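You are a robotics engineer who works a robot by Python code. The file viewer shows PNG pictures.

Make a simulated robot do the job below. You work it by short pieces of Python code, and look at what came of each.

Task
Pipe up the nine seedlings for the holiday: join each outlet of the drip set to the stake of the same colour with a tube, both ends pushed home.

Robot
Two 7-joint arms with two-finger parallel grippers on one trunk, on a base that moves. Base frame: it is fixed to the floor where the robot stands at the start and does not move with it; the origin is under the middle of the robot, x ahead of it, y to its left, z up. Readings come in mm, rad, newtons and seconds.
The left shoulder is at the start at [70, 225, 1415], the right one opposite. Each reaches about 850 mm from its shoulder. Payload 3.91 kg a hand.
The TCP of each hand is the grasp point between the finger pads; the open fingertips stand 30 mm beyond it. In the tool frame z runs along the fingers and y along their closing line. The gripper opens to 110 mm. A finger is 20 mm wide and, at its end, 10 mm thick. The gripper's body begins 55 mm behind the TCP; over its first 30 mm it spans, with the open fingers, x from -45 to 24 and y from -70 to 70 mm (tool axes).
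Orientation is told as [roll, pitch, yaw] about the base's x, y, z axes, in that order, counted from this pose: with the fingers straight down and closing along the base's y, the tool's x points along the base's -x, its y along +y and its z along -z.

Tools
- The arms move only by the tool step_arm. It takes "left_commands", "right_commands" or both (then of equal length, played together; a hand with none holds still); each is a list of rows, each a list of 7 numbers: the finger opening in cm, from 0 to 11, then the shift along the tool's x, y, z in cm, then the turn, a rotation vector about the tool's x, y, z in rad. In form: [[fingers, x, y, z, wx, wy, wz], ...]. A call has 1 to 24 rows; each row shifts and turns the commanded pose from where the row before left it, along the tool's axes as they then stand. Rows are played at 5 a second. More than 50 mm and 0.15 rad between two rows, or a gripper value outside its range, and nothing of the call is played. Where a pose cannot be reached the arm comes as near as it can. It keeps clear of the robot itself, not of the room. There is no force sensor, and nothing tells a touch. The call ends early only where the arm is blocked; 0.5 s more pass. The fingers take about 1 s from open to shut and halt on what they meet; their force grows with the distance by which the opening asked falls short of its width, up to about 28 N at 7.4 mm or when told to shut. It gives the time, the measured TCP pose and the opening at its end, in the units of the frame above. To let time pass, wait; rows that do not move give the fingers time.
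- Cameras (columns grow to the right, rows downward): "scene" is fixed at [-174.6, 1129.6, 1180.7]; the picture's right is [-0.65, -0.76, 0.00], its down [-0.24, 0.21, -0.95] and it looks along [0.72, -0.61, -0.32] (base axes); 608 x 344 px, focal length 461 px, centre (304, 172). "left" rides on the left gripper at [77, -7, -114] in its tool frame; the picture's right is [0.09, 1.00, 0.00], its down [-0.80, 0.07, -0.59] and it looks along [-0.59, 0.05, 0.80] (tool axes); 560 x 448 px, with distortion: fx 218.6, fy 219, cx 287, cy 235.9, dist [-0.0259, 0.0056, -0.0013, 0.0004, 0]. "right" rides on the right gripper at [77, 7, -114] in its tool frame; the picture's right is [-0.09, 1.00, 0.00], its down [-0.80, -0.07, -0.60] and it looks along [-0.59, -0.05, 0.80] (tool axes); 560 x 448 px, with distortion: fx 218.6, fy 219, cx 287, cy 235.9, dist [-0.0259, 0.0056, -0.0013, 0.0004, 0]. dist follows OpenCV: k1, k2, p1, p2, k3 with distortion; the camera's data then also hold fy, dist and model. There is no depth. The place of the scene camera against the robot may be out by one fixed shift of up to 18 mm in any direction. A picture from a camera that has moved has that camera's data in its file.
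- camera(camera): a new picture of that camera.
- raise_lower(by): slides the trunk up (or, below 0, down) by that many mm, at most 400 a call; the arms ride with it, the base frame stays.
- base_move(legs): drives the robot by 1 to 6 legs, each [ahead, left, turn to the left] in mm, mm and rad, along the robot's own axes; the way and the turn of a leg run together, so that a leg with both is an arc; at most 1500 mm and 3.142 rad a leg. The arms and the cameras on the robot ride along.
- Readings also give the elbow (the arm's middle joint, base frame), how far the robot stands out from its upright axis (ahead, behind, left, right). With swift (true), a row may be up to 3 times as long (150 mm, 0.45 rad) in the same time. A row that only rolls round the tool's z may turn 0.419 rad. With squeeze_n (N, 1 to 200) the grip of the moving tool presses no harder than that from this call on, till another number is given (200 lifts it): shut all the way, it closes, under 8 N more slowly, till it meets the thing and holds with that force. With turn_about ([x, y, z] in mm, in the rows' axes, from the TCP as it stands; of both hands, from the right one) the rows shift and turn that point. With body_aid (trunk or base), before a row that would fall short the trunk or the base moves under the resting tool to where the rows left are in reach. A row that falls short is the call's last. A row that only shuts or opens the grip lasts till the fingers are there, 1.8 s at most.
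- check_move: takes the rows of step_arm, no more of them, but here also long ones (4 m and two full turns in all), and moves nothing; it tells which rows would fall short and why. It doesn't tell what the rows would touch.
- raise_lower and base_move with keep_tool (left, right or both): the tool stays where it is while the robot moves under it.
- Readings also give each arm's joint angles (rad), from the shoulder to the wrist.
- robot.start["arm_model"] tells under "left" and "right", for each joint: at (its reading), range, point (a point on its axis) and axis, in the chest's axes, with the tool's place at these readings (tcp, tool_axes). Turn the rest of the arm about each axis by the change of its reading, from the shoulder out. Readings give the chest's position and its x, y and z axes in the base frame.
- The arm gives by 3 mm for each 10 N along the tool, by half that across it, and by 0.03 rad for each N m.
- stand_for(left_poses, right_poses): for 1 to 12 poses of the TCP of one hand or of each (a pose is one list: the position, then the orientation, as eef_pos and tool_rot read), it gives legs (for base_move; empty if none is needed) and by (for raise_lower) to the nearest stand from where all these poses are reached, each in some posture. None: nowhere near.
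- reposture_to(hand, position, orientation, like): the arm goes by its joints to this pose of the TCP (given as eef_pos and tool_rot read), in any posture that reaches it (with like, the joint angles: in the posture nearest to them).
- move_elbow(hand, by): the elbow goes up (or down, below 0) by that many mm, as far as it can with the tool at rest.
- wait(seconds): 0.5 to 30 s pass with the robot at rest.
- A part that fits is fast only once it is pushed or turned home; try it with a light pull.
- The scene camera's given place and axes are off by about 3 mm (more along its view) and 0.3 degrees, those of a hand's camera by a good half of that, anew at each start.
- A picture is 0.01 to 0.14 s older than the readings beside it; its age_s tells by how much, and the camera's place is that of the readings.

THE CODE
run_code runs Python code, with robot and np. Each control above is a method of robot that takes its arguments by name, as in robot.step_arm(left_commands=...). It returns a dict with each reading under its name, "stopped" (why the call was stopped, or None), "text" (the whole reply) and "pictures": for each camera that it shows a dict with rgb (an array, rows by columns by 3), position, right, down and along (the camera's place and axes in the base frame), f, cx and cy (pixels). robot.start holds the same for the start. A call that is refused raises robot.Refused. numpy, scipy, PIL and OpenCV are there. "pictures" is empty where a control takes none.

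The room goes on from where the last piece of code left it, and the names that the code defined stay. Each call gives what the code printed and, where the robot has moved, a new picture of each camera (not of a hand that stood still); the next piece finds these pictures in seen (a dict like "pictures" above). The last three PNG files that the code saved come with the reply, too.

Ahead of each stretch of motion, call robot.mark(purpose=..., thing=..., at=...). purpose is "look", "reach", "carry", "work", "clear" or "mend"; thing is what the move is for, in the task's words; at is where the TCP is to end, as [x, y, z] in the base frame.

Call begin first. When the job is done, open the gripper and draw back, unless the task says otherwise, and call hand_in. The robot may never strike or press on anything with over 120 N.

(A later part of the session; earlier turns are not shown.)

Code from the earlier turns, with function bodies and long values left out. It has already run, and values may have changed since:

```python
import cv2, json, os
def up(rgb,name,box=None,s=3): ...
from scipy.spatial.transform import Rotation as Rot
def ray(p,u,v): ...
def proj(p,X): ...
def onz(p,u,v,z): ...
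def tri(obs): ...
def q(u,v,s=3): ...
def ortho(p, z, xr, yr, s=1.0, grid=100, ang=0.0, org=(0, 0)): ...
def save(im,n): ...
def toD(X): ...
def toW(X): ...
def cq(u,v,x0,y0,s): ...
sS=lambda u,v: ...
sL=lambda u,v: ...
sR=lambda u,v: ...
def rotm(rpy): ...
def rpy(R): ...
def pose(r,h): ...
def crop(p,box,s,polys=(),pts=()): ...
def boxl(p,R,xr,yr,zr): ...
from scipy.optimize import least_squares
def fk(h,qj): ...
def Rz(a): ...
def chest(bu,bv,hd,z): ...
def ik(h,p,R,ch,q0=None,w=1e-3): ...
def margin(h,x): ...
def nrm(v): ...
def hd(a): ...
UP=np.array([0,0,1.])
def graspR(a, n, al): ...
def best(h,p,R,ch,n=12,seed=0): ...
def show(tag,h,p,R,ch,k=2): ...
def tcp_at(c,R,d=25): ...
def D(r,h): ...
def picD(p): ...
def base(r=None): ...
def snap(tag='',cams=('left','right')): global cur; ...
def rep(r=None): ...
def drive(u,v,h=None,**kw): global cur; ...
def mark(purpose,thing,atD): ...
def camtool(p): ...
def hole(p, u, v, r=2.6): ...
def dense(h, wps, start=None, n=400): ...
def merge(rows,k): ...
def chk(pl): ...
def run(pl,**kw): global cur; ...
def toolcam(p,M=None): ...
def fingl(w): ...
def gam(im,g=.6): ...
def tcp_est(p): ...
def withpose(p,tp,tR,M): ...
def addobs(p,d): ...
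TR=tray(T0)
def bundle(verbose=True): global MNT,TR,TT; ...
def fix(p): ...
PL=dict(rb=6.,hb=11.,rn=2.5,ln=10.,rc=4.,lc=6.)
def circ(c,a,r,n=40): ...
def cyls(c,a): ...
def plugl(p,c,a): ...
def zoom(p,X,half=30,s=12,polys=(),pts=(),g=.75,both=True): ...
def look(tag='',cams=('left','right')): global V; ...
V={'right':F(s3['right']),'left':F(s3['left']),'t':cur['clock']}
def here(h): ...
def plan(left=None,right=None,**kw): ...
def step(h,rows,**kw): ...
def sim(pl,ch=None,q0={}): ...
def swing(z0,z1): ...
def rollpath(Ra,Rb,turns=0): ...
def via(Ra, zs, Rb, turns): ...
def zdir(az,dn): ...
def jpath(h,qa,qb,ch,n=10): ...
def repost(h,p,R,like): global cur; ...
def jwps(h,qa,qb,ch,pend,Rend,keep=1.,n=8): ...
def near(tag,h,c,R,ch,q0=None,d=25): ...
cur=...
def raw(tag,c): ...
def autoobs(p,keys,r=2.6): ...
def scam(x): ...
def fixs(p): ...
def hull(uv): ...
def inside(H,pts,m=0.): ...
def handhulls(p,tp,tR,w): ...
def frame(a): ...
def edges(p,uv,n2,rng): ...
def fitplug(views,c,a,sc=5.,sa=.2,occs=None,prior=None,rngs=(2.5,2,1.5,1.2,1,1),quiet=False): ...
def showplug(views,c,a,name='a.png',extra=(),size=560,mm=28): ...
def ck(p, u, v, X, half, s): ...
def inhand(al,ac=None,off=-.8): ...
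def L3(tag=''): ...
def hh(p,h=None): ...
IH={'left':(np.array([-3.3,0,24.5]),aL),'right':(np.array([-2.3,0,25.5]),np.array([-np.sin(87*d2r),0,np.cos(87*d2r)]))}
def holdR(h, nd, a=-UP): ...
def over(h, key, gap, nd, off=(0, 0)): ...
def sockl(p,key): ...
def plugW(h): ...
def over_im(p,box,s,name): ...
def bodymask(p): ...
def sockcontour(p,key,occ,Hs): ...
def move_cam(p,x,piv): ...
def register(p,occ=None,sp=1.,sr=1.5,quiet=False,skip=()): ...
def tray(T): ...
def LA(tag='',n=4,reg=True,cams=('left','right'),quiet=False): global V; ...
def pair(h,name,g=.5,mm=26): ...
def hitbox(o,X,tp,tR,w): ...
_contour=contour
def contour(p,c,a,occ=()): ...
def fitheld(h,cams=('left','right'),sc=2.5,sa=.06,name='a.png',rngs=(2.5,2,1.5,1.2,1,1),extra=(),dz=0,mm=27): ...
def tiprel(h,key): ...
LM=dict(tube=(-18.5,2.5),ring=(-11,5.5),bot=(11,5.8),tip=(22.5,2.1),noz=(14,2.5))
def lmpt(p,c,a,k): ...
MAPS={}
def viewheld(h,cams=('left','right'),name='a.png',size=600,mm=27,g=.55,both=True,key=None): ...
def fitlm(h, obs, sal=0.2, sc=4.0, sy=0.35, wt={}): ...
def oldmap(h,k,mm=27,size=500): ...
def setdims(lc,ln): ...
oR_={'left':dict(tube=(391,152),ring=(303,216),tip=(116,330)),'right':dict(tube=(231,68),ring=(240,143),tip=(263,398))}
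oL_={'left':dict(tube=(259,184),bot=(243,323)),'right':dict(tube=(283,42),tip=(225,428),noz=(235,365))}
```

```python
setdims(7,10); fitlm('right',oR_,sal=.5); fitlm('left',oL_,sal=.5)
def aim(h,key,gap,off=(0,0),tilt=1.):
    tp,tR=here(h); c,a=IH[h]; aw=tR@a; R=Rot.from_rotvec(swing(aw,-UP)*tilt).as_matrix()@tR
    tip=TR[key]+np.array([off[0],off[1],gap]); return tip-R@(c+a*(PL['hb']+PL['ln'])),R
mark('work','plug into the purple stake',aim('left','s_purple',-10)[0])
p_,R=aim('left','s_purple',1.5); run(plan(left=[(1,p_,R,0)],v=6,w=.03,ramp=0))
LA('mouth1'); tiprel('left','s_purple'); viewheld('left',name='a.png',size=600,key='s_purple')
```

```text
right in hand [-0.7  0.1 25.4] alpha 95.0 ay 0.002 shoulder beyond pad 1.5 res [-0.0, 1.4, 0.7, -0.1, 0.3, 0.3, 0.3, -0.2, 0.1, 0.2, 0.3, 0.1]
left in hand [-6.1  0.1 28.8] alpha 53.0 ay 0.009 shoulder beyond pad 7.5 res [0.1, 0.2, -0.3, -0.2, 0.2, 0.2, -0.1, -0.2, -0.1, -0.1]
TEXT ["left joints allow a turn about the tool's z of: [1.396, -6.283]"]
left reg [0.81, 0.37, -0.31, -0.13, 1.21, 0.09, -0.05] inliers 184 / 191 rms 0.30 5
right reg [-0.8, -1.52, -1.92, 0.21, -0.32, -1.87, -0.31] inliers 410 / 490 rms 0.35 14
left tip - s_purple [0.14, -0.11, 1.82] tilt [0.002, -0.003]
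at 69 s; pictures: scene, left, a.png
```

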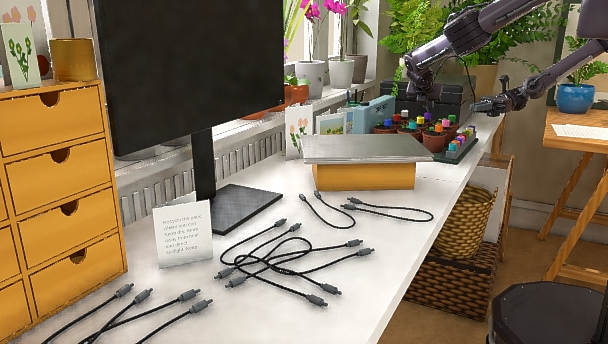

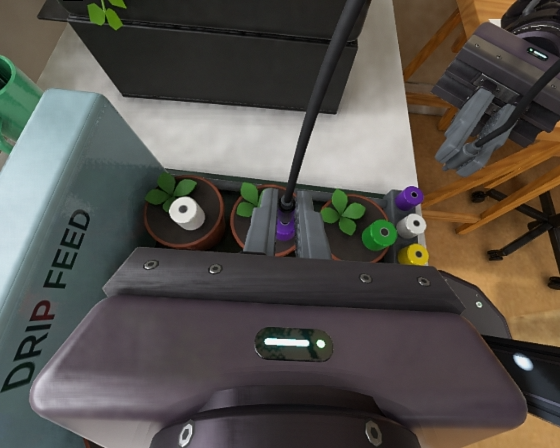

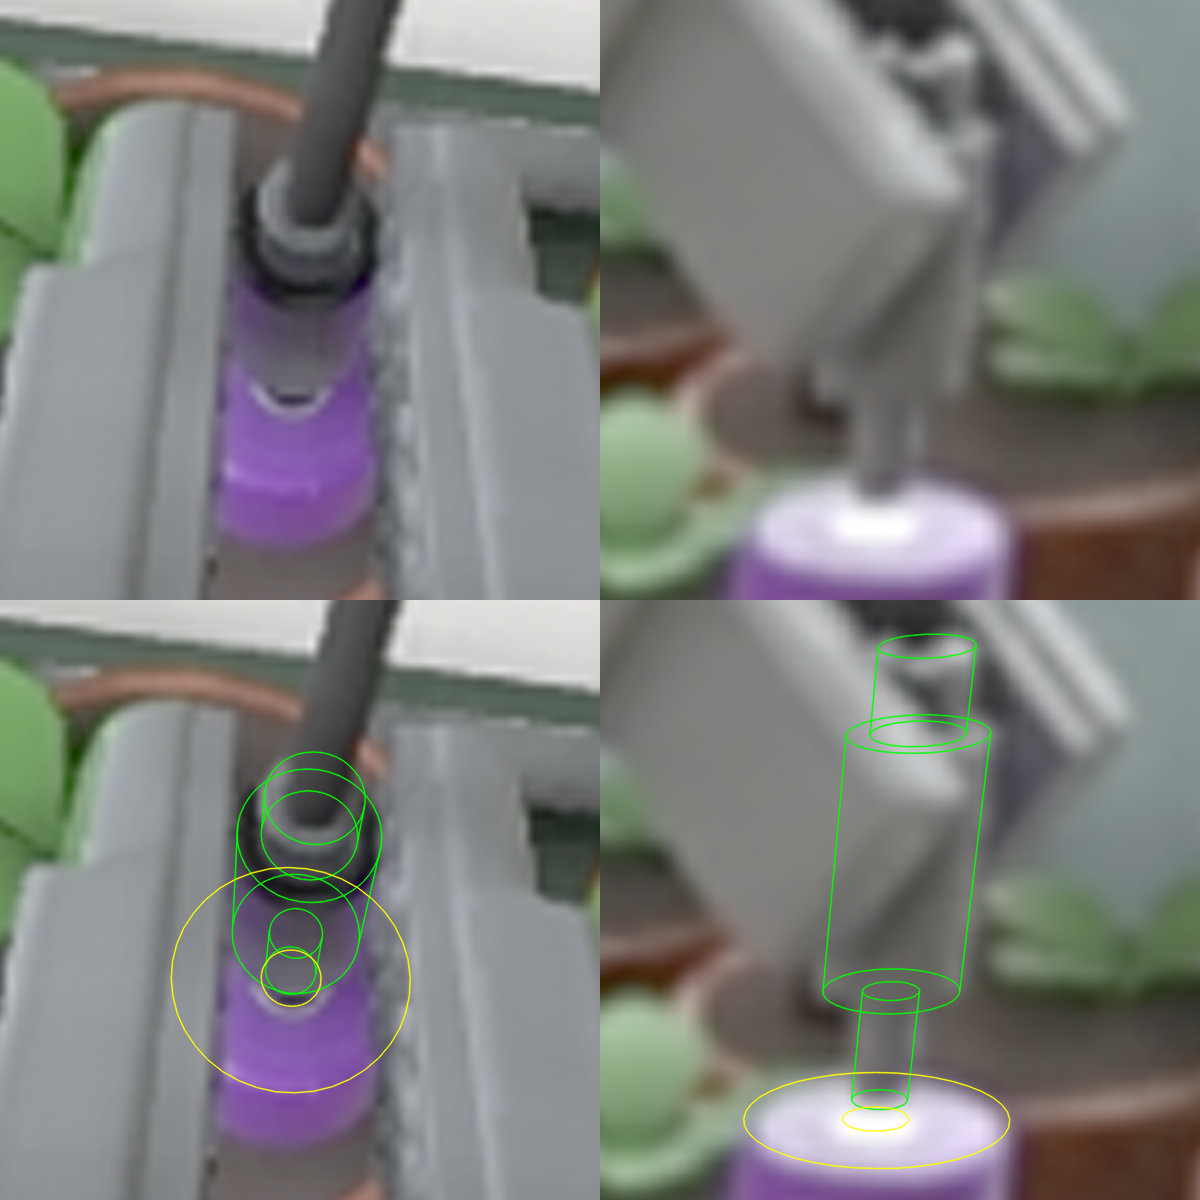

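```python
def shiftW(h,d,n=1,g=0.,**kw):
    tp,tR=here(h); s=tR.T@np.array(d,float)/10/n
    return step(h,[[g,*s,0,0,0]]*n,**kw)
_run=run
import io,contextlib
def run(pl,**kw):
    b=io.StringIO()
    with contextlib.redirect_stdout(b): ok=_run(pl,**kw)
    for l in b.getvalue().split('\n'):
        if l.startswith('TEXT'):
            x=[t for t in eval(l[5:]) if 'joints allow a turn' not in t]
            if x: print('TEXT',x)
        elif l: print(l)
    return ok
shiftW('left',[0,0,-15.3],4)
LA('push1'); tiprel('left','s_purple'); print(cur['left_gripper_width']); viewheld('left',name='a.png',size=600,key='s_purple')
```

```text
left reg [0.81, 0.96, -0.17, -0.07, 2.92, -1.45, -0.08] inliers 179 / 189 rms 0.28 5
right reg [-1.47, -1.93, -1.89, 1.15, -0.66, -2.38, -0.3] inliers 412 / 474 rms 0.37 14
left tip - s_purple [-0.39, -0.26, -7.08] tilt [0.003, -0.014]
11.6
at 70 s; pictures: scene, left, a.png
```

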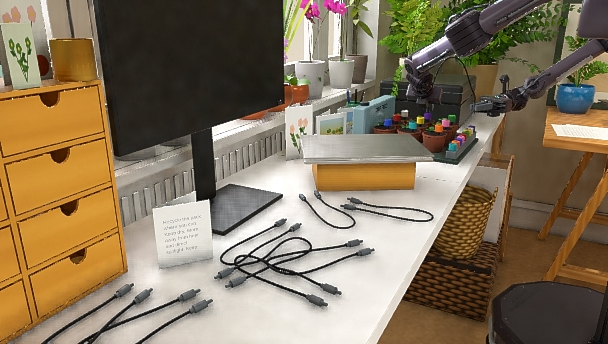

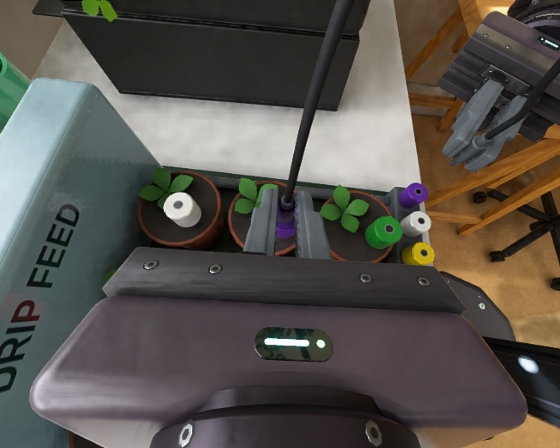

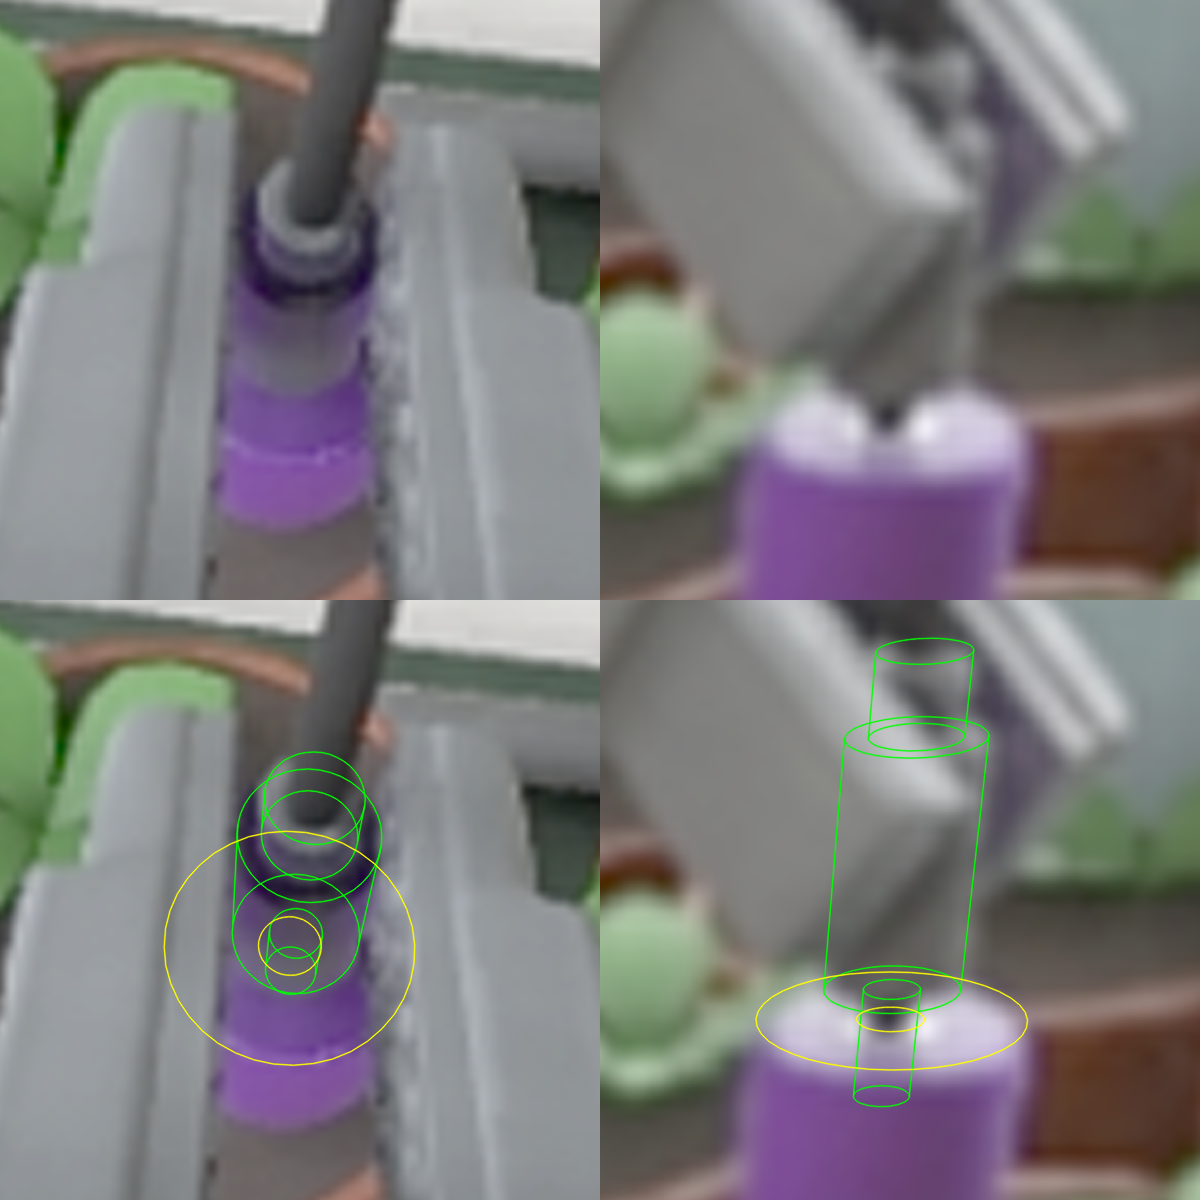

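```python
shiftW('left',[0,0,-4],2)
LA('push2'); tiprel('left','s_purple'); print(cur['left_gripper_width']); viewheld('left',name='a.png',size=500,key='s_purple')
```

```text
left reg [0.49, 0.15, -0.21, 0.02, 1.14, 1.87, -0.06] inliers 182 / 192 rms 0.30 5
right reg [-1.29, -1.86, -1.81, 0.45, -0.1, -1.34, -0.3] inliers 392 / 466 rms 0.37 14
left tip - s_purple [-0.31, -0.33, -11.07] tilt [0.002, -0.012]
11.6
at 71 s; pictures: scene, left, a.png
```

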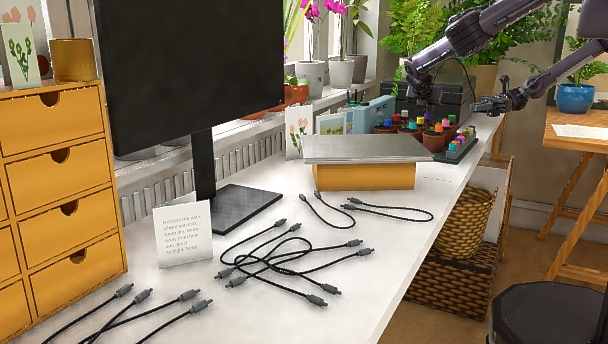

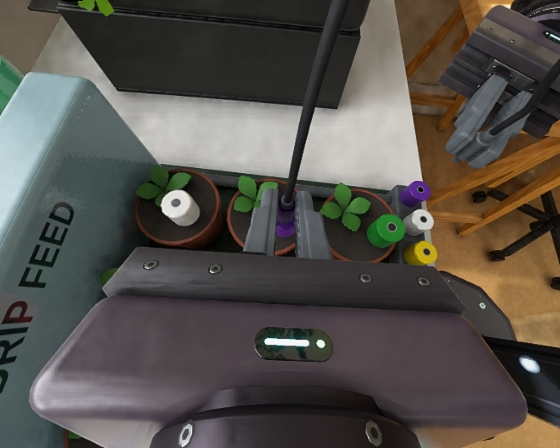

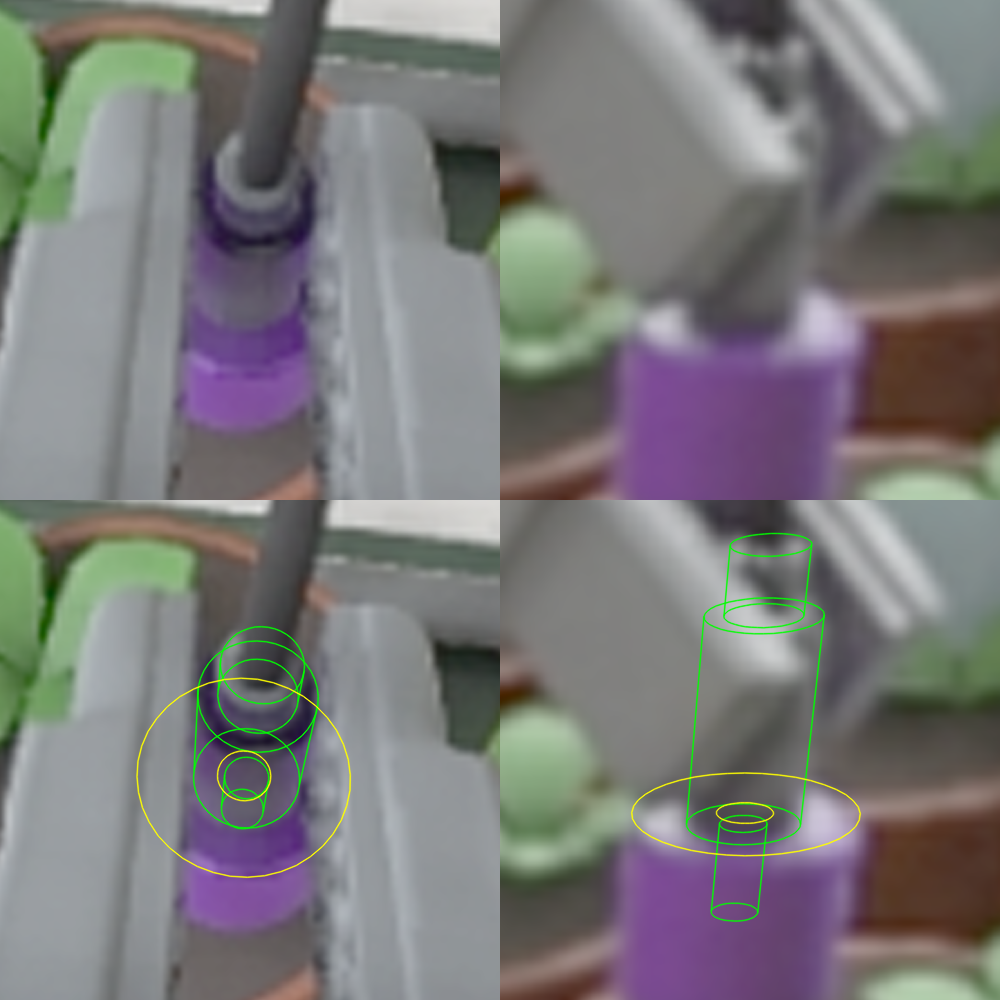

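```python
shiftW('left',[0,0,-2.5],1)
LA('push3'); tiprel('left','s_purple'); print(cur['left_gripper_width']); viewheld('left',name='a.png',size=500,key='s_purple')
```

```text
left reg [0.51, 0.18, -0.32, 0.37, 1.7, 1.43, -0.03] inliers 179 / 191 rms 0.30 5
right reg [0.09, -1.2, -1.31, 0.49, -1.65, -3.45, -0.29] inliers 403 / 476 rms 0.36 14
left tip - s_purple [-0.29, -0.37, -11.16] tilt [0.002, -0.014]
11.7
at 71 s; pictures: scene, a.png
```

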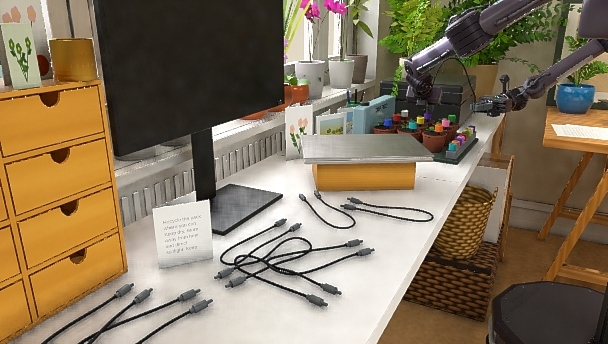

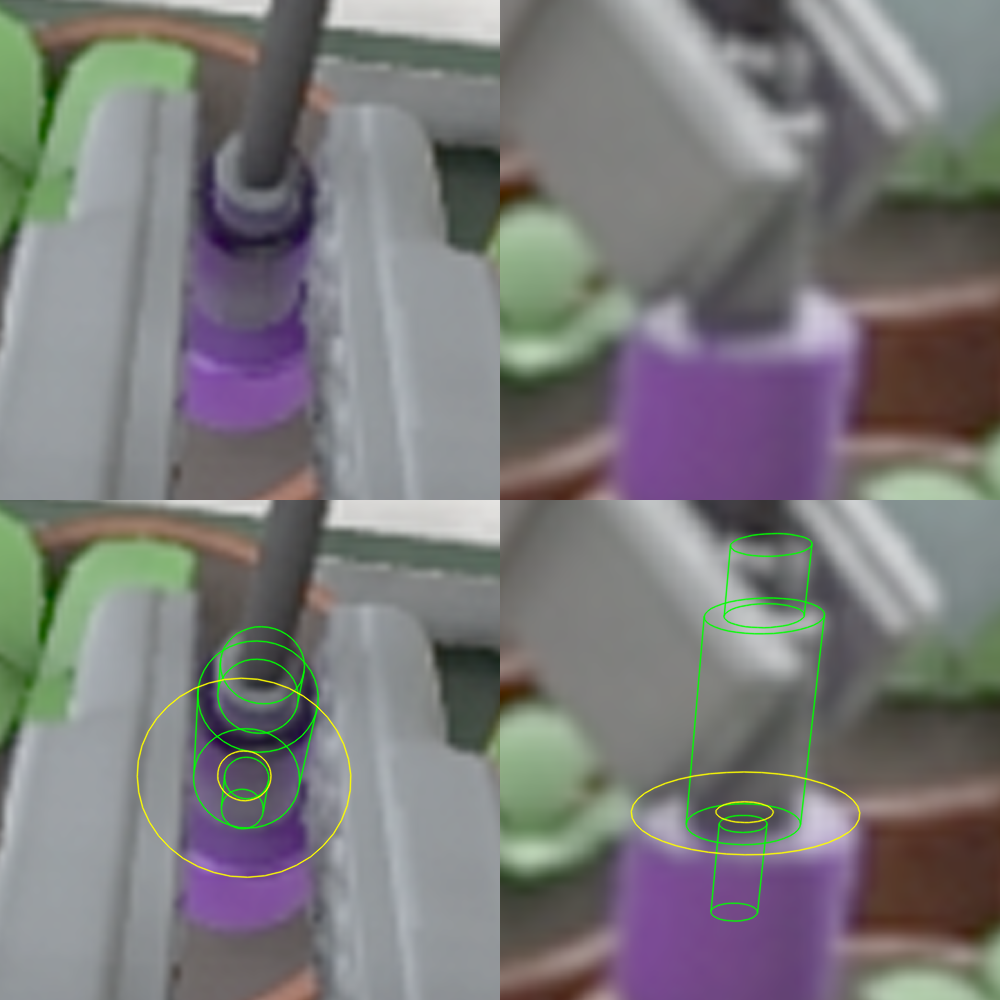

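```python
shiftW('left',[0,0,12],2)
LA('pull1'); tiprel('left','s_purple'); viewheld('left',name='a.png',size=400,key='s_purple',both=False)
```

```text
left reg [0.7, 1.19, 0.43, 0.06, 0.97, 0.76, -0.08] inliers 182 / 193 rms 0.31 5
right reg [-0.8, -1.51, -1.58, 0.01, -1.25, -2.18, -0.3] inliers 424 / 494 rms 0.37 14
left tip - s_purple [-0.35, -0.24, -3.94] tilt [0.002, -0.003]
at 73 s; pictures: scene, left, a.png
```

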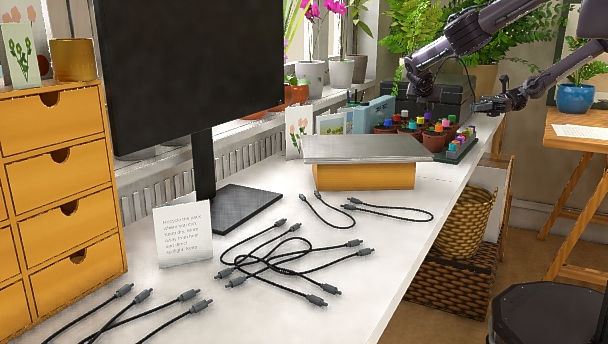

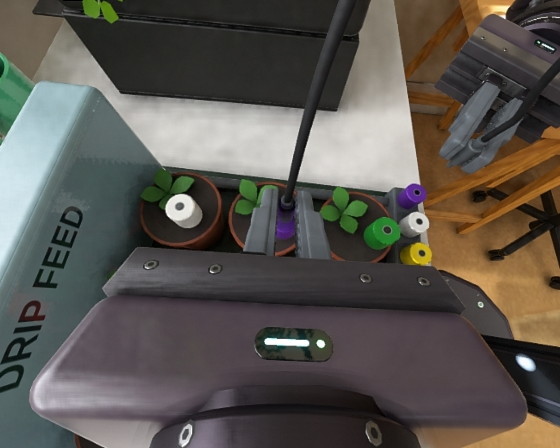

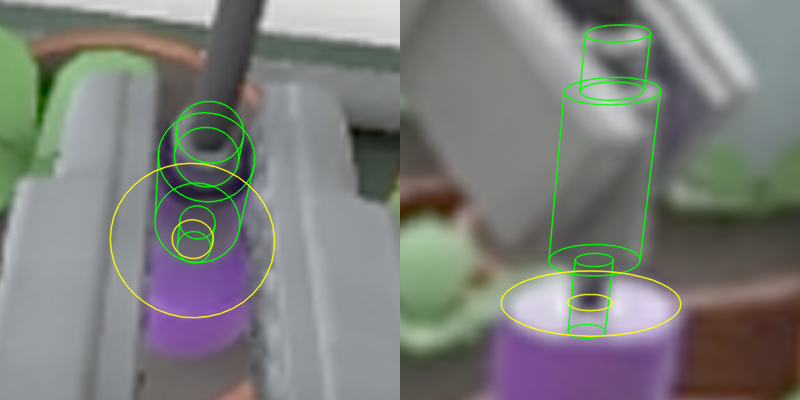

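```python
mark('mend','plug into the purple stake',aim('left','s_purple',-11)[0])
shiftW('left',[0,0,-16],4); print(cur['text'][-200:])
LA('push4'); tiprel('left','s_purple'); viewheld('left',name='a.png',size=400,key='s_purple',both=False)
```

```text
ot x, y, heading: [192.3, -317.0, -0.001]
stands out: [633.0, 265.0, 452.0, 489.0]
chest position: [195.4, -312.6, 1297.1]
chest axes: [[1.0, -0.0009, -0.0017], [0.0009, 1.0, 0.0], [0.0017, 0.0, 1.0]]
left reg [0.36, 0.83, 0.57, 0.33, 1.4, -0.27, -0.05] inliers 181 / 191 rms 0.29 5
right reg [-0.9, -1.86, -1.88, 0.57, 0.06, -2.3, -0.3] inliers 416 / 468 rms 0.37 14
left tip - s_purple [-0.32, -0.39, -11.17] tilt [0.004, -0.016]
at 74 s; pictures: scene, left, a.png
```

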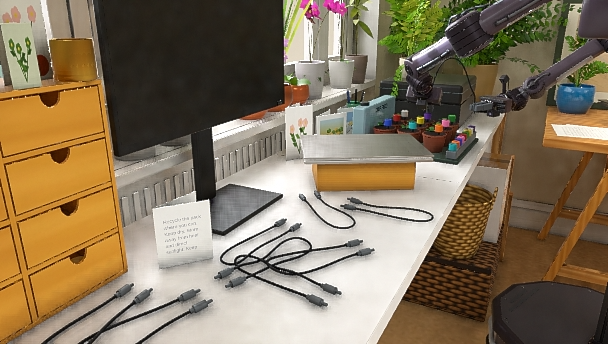

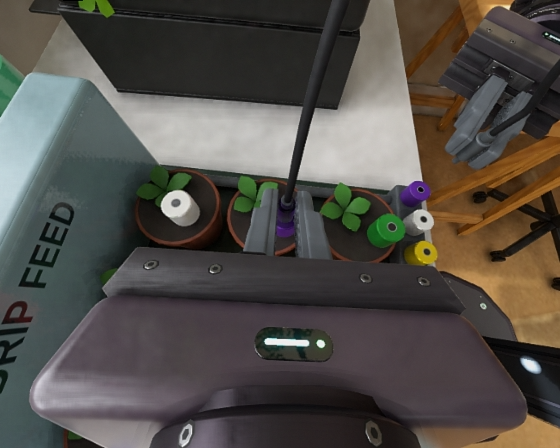

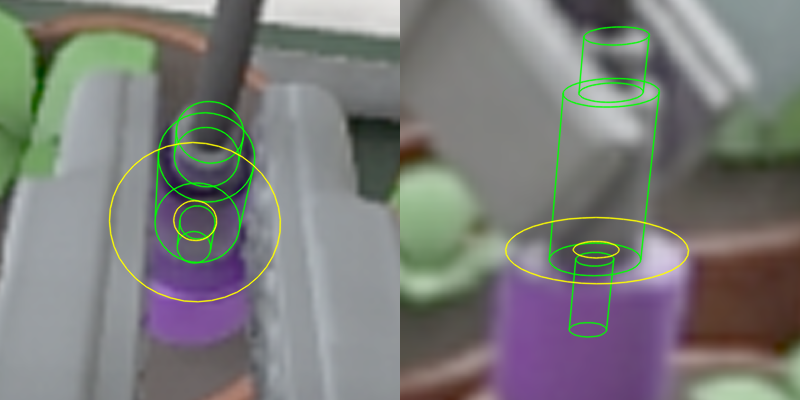

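```python
shiftW('left',[0,0,3],1)
LA('pull2',n=2,quiet=True); tiprel('left','s_purple')
mark('clear','plug in the purple stake',V['left']['tp']+[0,60,70])
step('left',[[3,0,0,0,0,0,0]])
LA('open1',quiet=True); tiprel('left','s_purple'); viewheld('left',name='a.png',size=500,key='s_purple')
```

```text
left tip - s_purple [-0.35, -0.4, -11.11] tilt [0.003, -0.012]
left tip - s_purple [-0.56, 0.49, -20.69] tilt [0.007, -0.001]
at 76 s; pictures: scene, left, a.png
```

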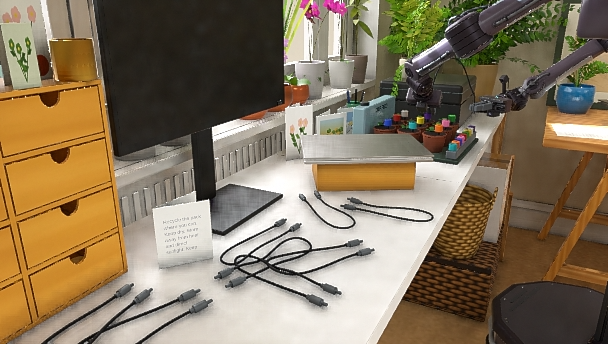

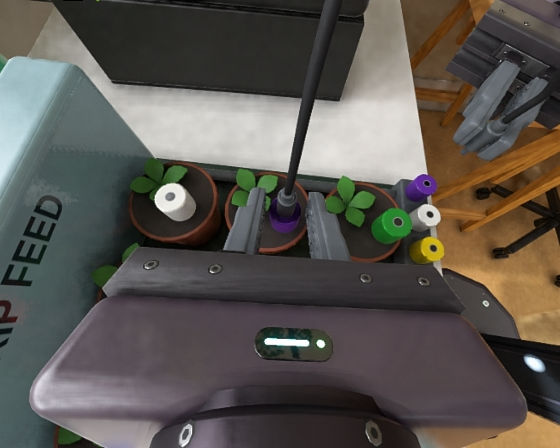

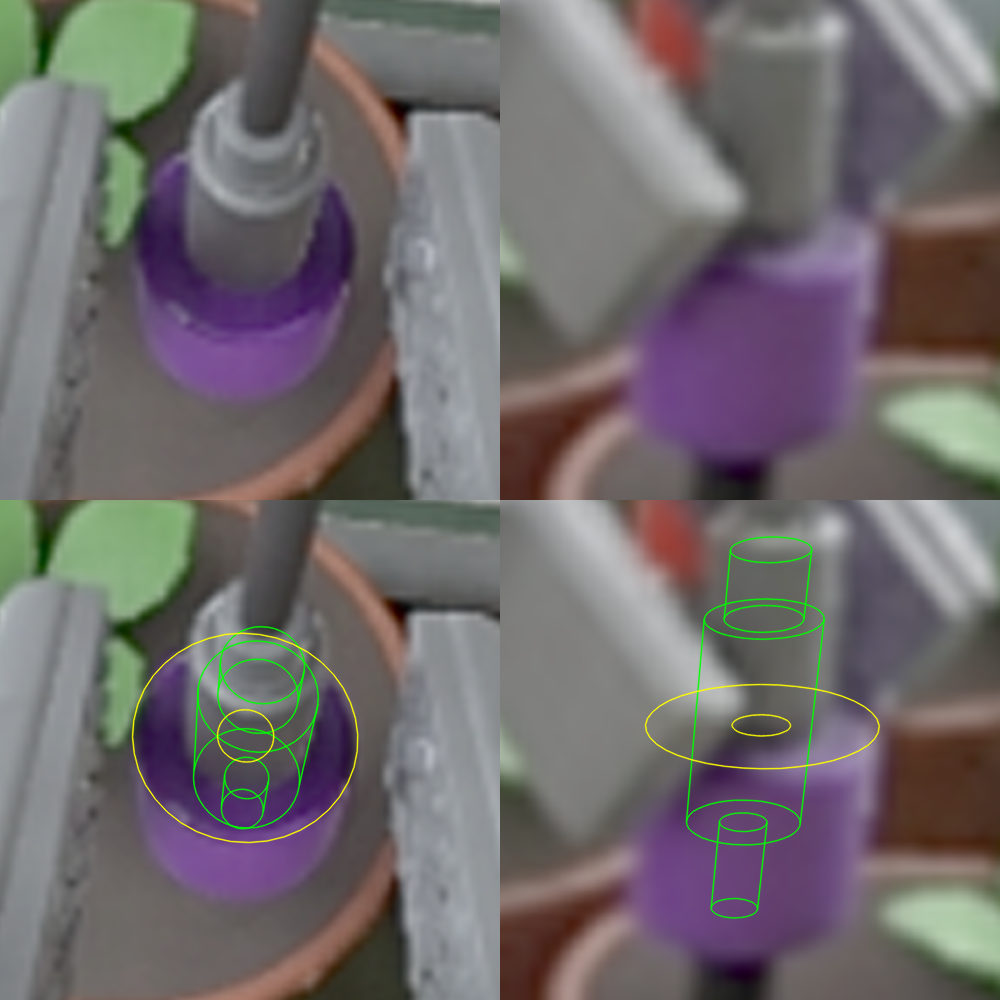

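```python
def seated(key,views,name='a.png',size=400,fit=True):
    c=TR[key]+UP*11; 
    if fit:
        pri=lambda c,a:np.r_[(c-TR[key])[:2]/.5,a[:2]/.03]
        occs=[dict(hand=(V['left']['tp'],V['left']['tR'],V['left']['w']),hulls=hh(p,'left')+hh(p,'right')+[bodymask(p)]) for p in views]
        c2_,a=fitplug(views,c,-UP,sc=3,sa=.05,occs=occs,prior=pri); print(key,'shoulder above top %.1f'%(c2_[2]-11-TR[key][2]))
    showplug(views,c,-UP,name,size=size)
LA('open1b',quiet=True); seated('s_purple',[V['left'],V['right']],size=500)
```

```text
plug [ 635.5 -549.2  848.2] [ 0.02  -0.008 -1.   ] sd [0.08, 0.2, 0.21] [0.01, 0.008] bias [0.12, -0.01] n [65, 36] rms 0.79
s_purple shoulder above top -0.5
at 76 s; pictures: a.png
```

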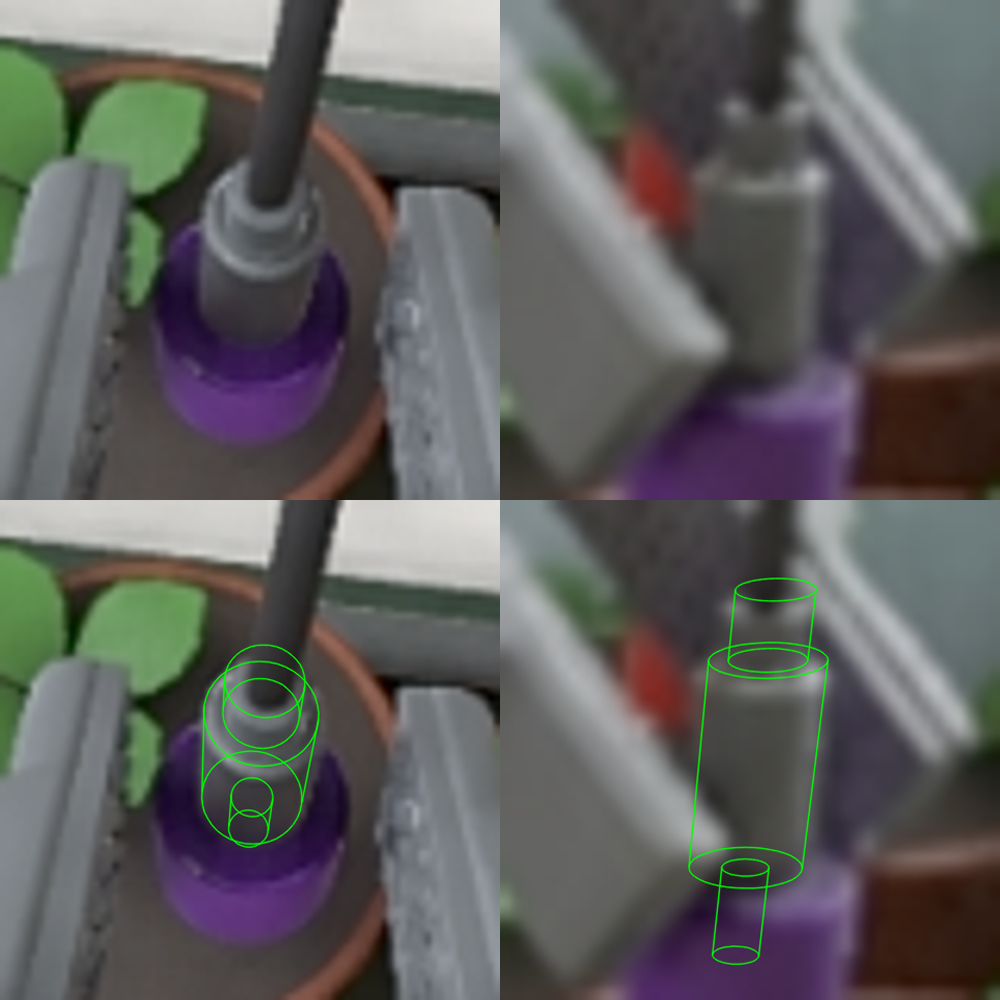

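```python
PL.update(hb=10.3,ln=11.2,lc=7.); LM.update(tube=(-17.3,2.5),ring=(-10.3,5.5),bot=(10.3,5.8),tip=(21.5,2.1),noz=(14,2.5))
IH['right']=(IH['right'][0]-.6*IH['right'][1],IH['right'][1])
tpL,tRL=here('left'); p_,R=aim('right','o_purple',7)
mark('carry','tube to the purple outlet',p_)
pl=plan(left=[(.5,tpL-tRL[:,2]*45+[0,0,8],None,3),(1,[590,-475,935],None,3)],right=[(.2,None,None,0),(1,p_,R,0)],v=25,w=.08); r=chk(pl)
if 'every row' in r['text']:
    run(pl); LA('over2'); tiprel('right','o_purple'); viewheld('right',name='a.png',size=600,key='o_purple')
```

```text
rows 7 | every row is in reach
off left [ 3.3 -0.1 -1.3] 0.003
off right [1.9 2.4 1.7] 0.005
left reg [-0.08, 0.06, 0.22, 0.04, 2.25, 0.46, -0.04] inliers 206 / 215 rms 0.27 7
right reg [-0.44, -0.77, -1.93, -1.34, 0.36, -0.41, -0.32] inliers 438 / 512 rms 0.35 16
right tip - o_purple [1.19, 1.69, 6.73] tilt [-0.003, -0.001]
at 78 s; pictures: scene, right, left, a.png
```

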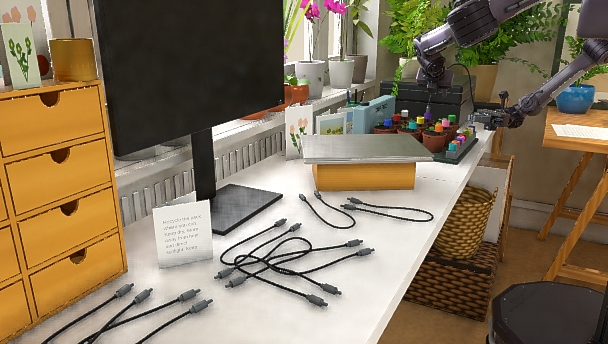

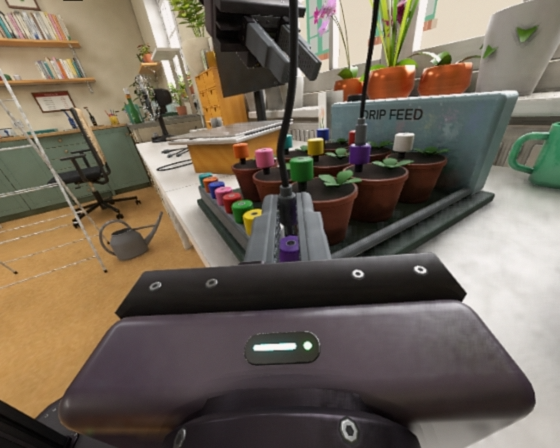

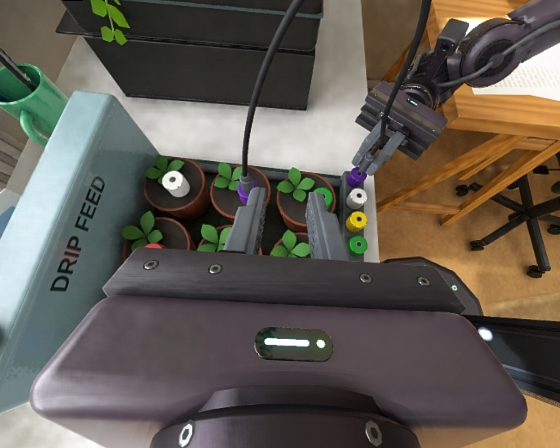

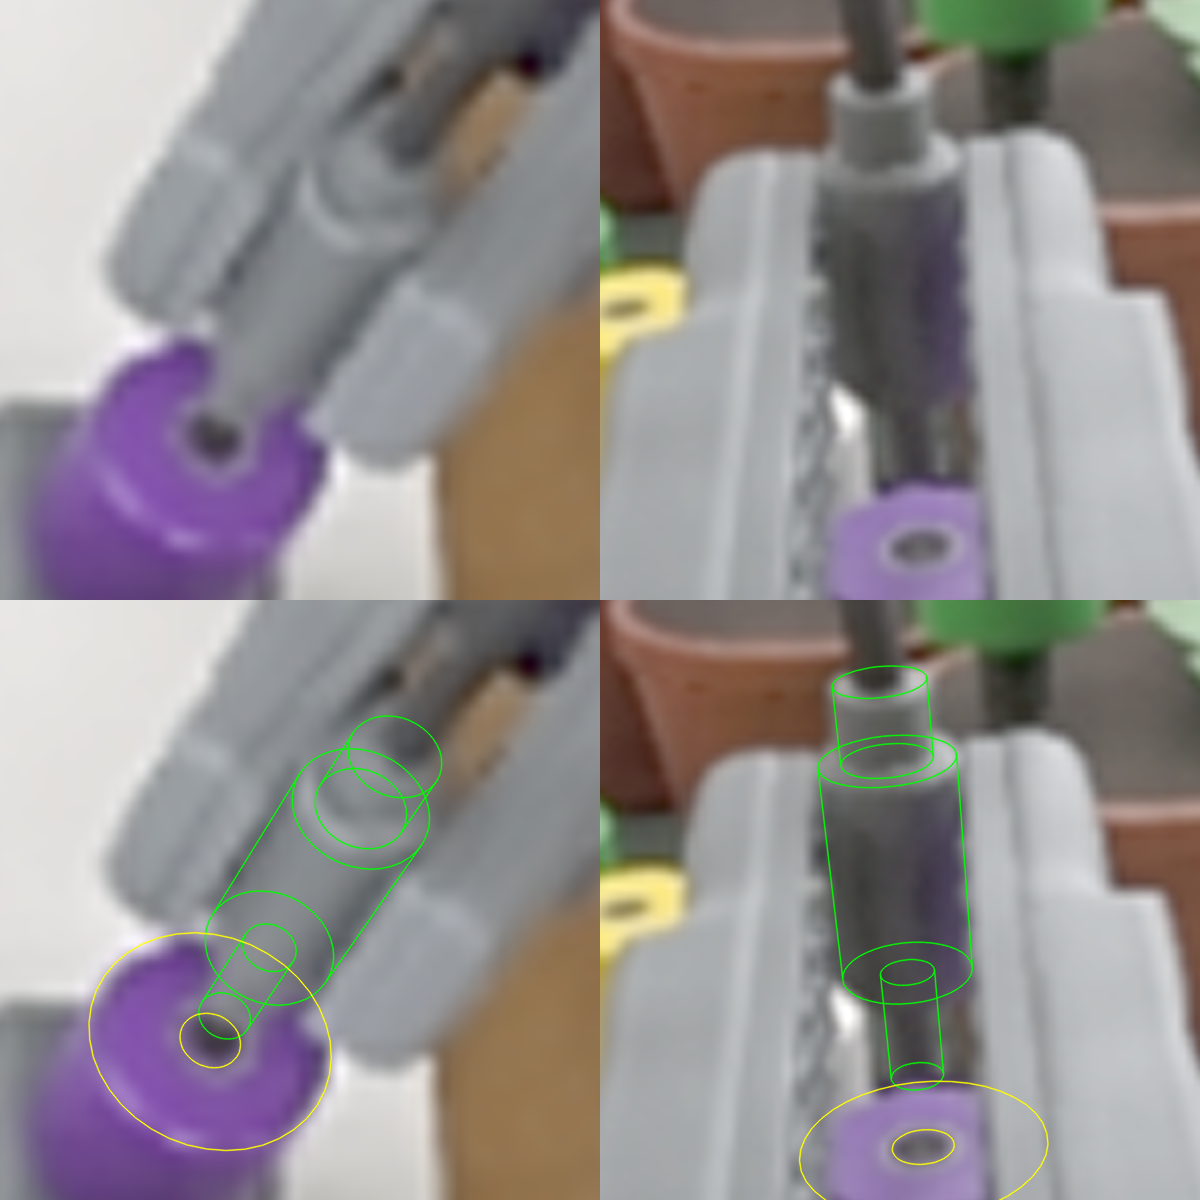

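```python
fitlm('right',{'left':dict(tube=(393,165),ring=(334,233),tip=(222,420)),'right':dict(tube=(278,90),ring=(290,178),bot=(308,405),tip=(317,487))},sal=.3)
tiprel('right','o_purple')
p_,R=aim('right','o_purple',1.8,tilt=1); mark('work','plug into the purple outlet',aim('right','o_purple',-11)[0])
run(plan(right=[(1,p_,R,0)],v=6,w=.03,ramp=0))
LA('mouth2'); tiprel('right','o_purple'); viewheld('right',name='a.png',size=600,key='o_purple')
```

```text
right in hand [ 0.6  0.1 24.4] alpha 95.0 ay 0.000 shoulder beyond pad 0.3 res [-0.1, -0.1, 0.5, 0.4, 0.1, -0.0, 0.2, -0.2, -0.2, 0.5, 0.1, -0.4, 0.0, 0.1]
right tip - o_purple [0.52, 0.79, 7.35] tilt [-0.004, 0.001]
left reg [-0.19, 0.13, 0.09, 0.1, 0.89, 1.46, -0.04] inliers 202 / 211 rms 0.26 6
right reg [-0.71, -2.37, -1.26, -2.65, 0.99, -0.32, -0.33] inliers 414 / 498 rms 0.33 15
right tip - o_purple [0.01, -0.48, 1.37] tilt [-0.004, 0.0]
at 79 s; pictures: scene, right, a.png
```

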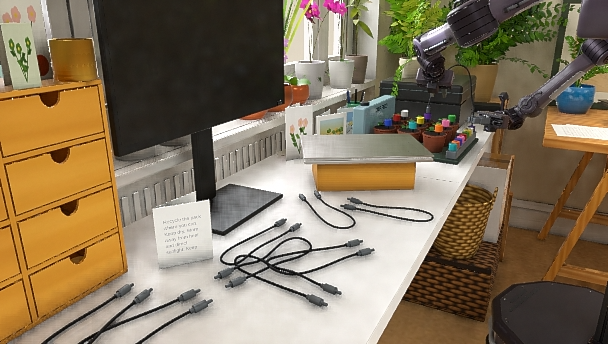

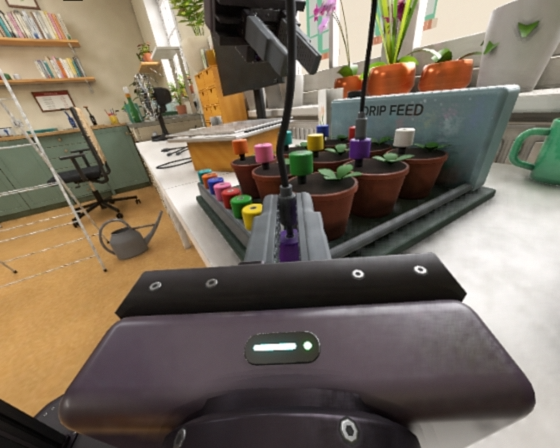

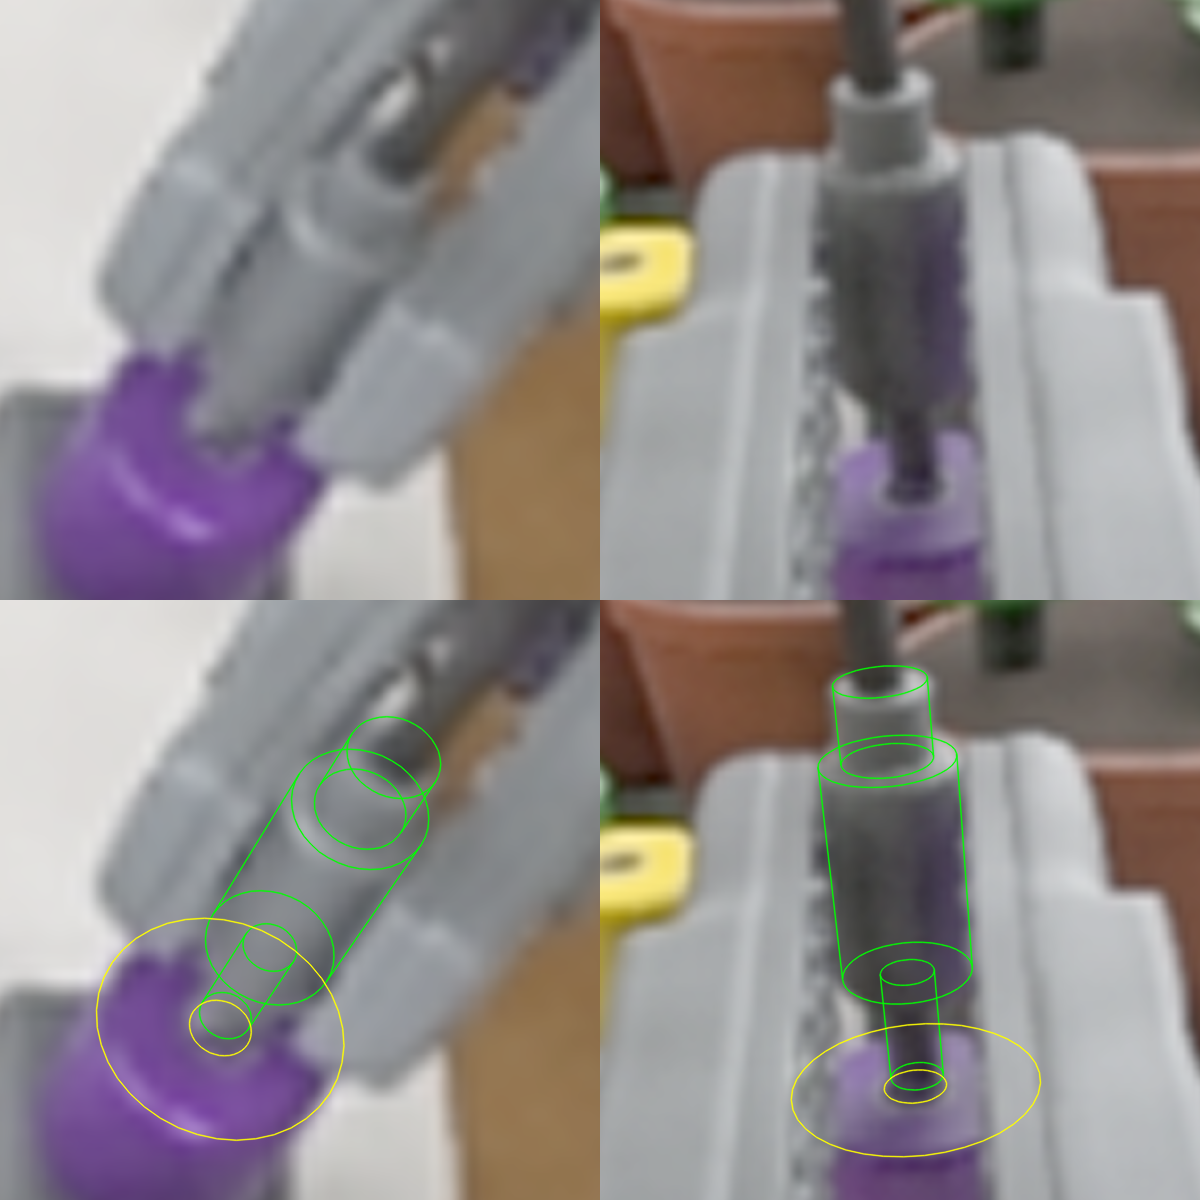

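```python
shiftW('right',[0,.3,-23.4],5)
LA('push5',quiet=True); tiprel('right','o_purple'); print(cur['right_gripper_width']); viewheld('right',name='a.png',size=500,key='o_purple')
```

```text
right tip - o_purple [-0.39, -0.79, -9.66] tilt [0.022, 0.01]
11.6
at 80 s; pictures: scene, right, a.png
```

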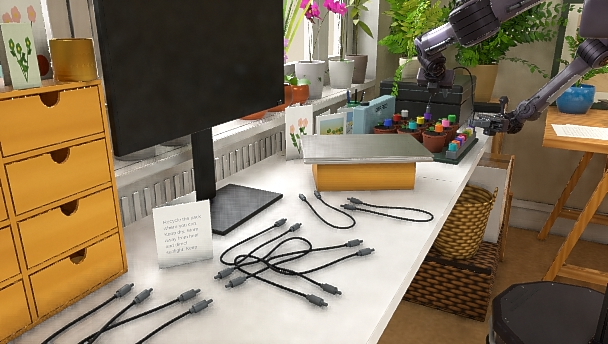

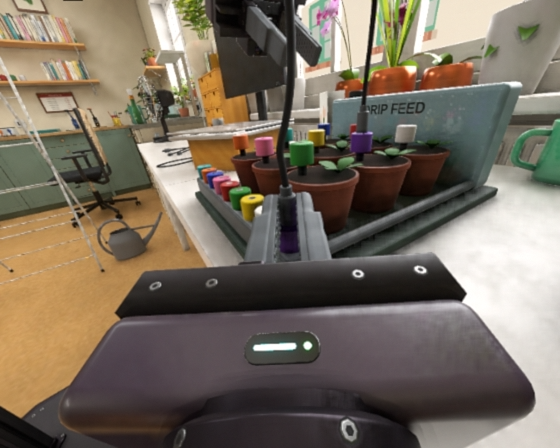

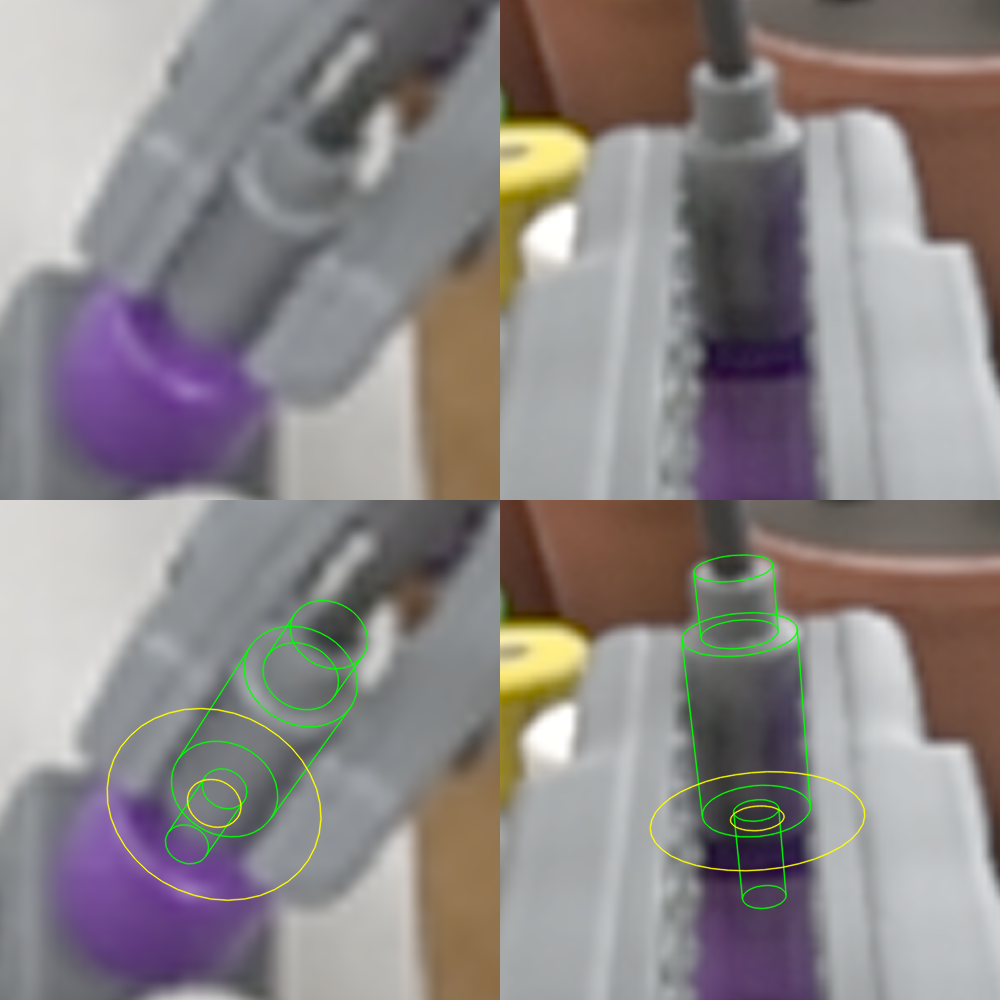

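```python
shiftW('right',[0,0,12],3)
LA('ease5',quiet=True); tiprel('right','o_purple'); viewheld('right',name='a.png',size=500,key='o_purple')
```

```text
right tip - o_purple [-0.5, -0.77, -9.79] tilt [0.001, -0.003]
at 81 s; pictures: scene, right, a.png
```

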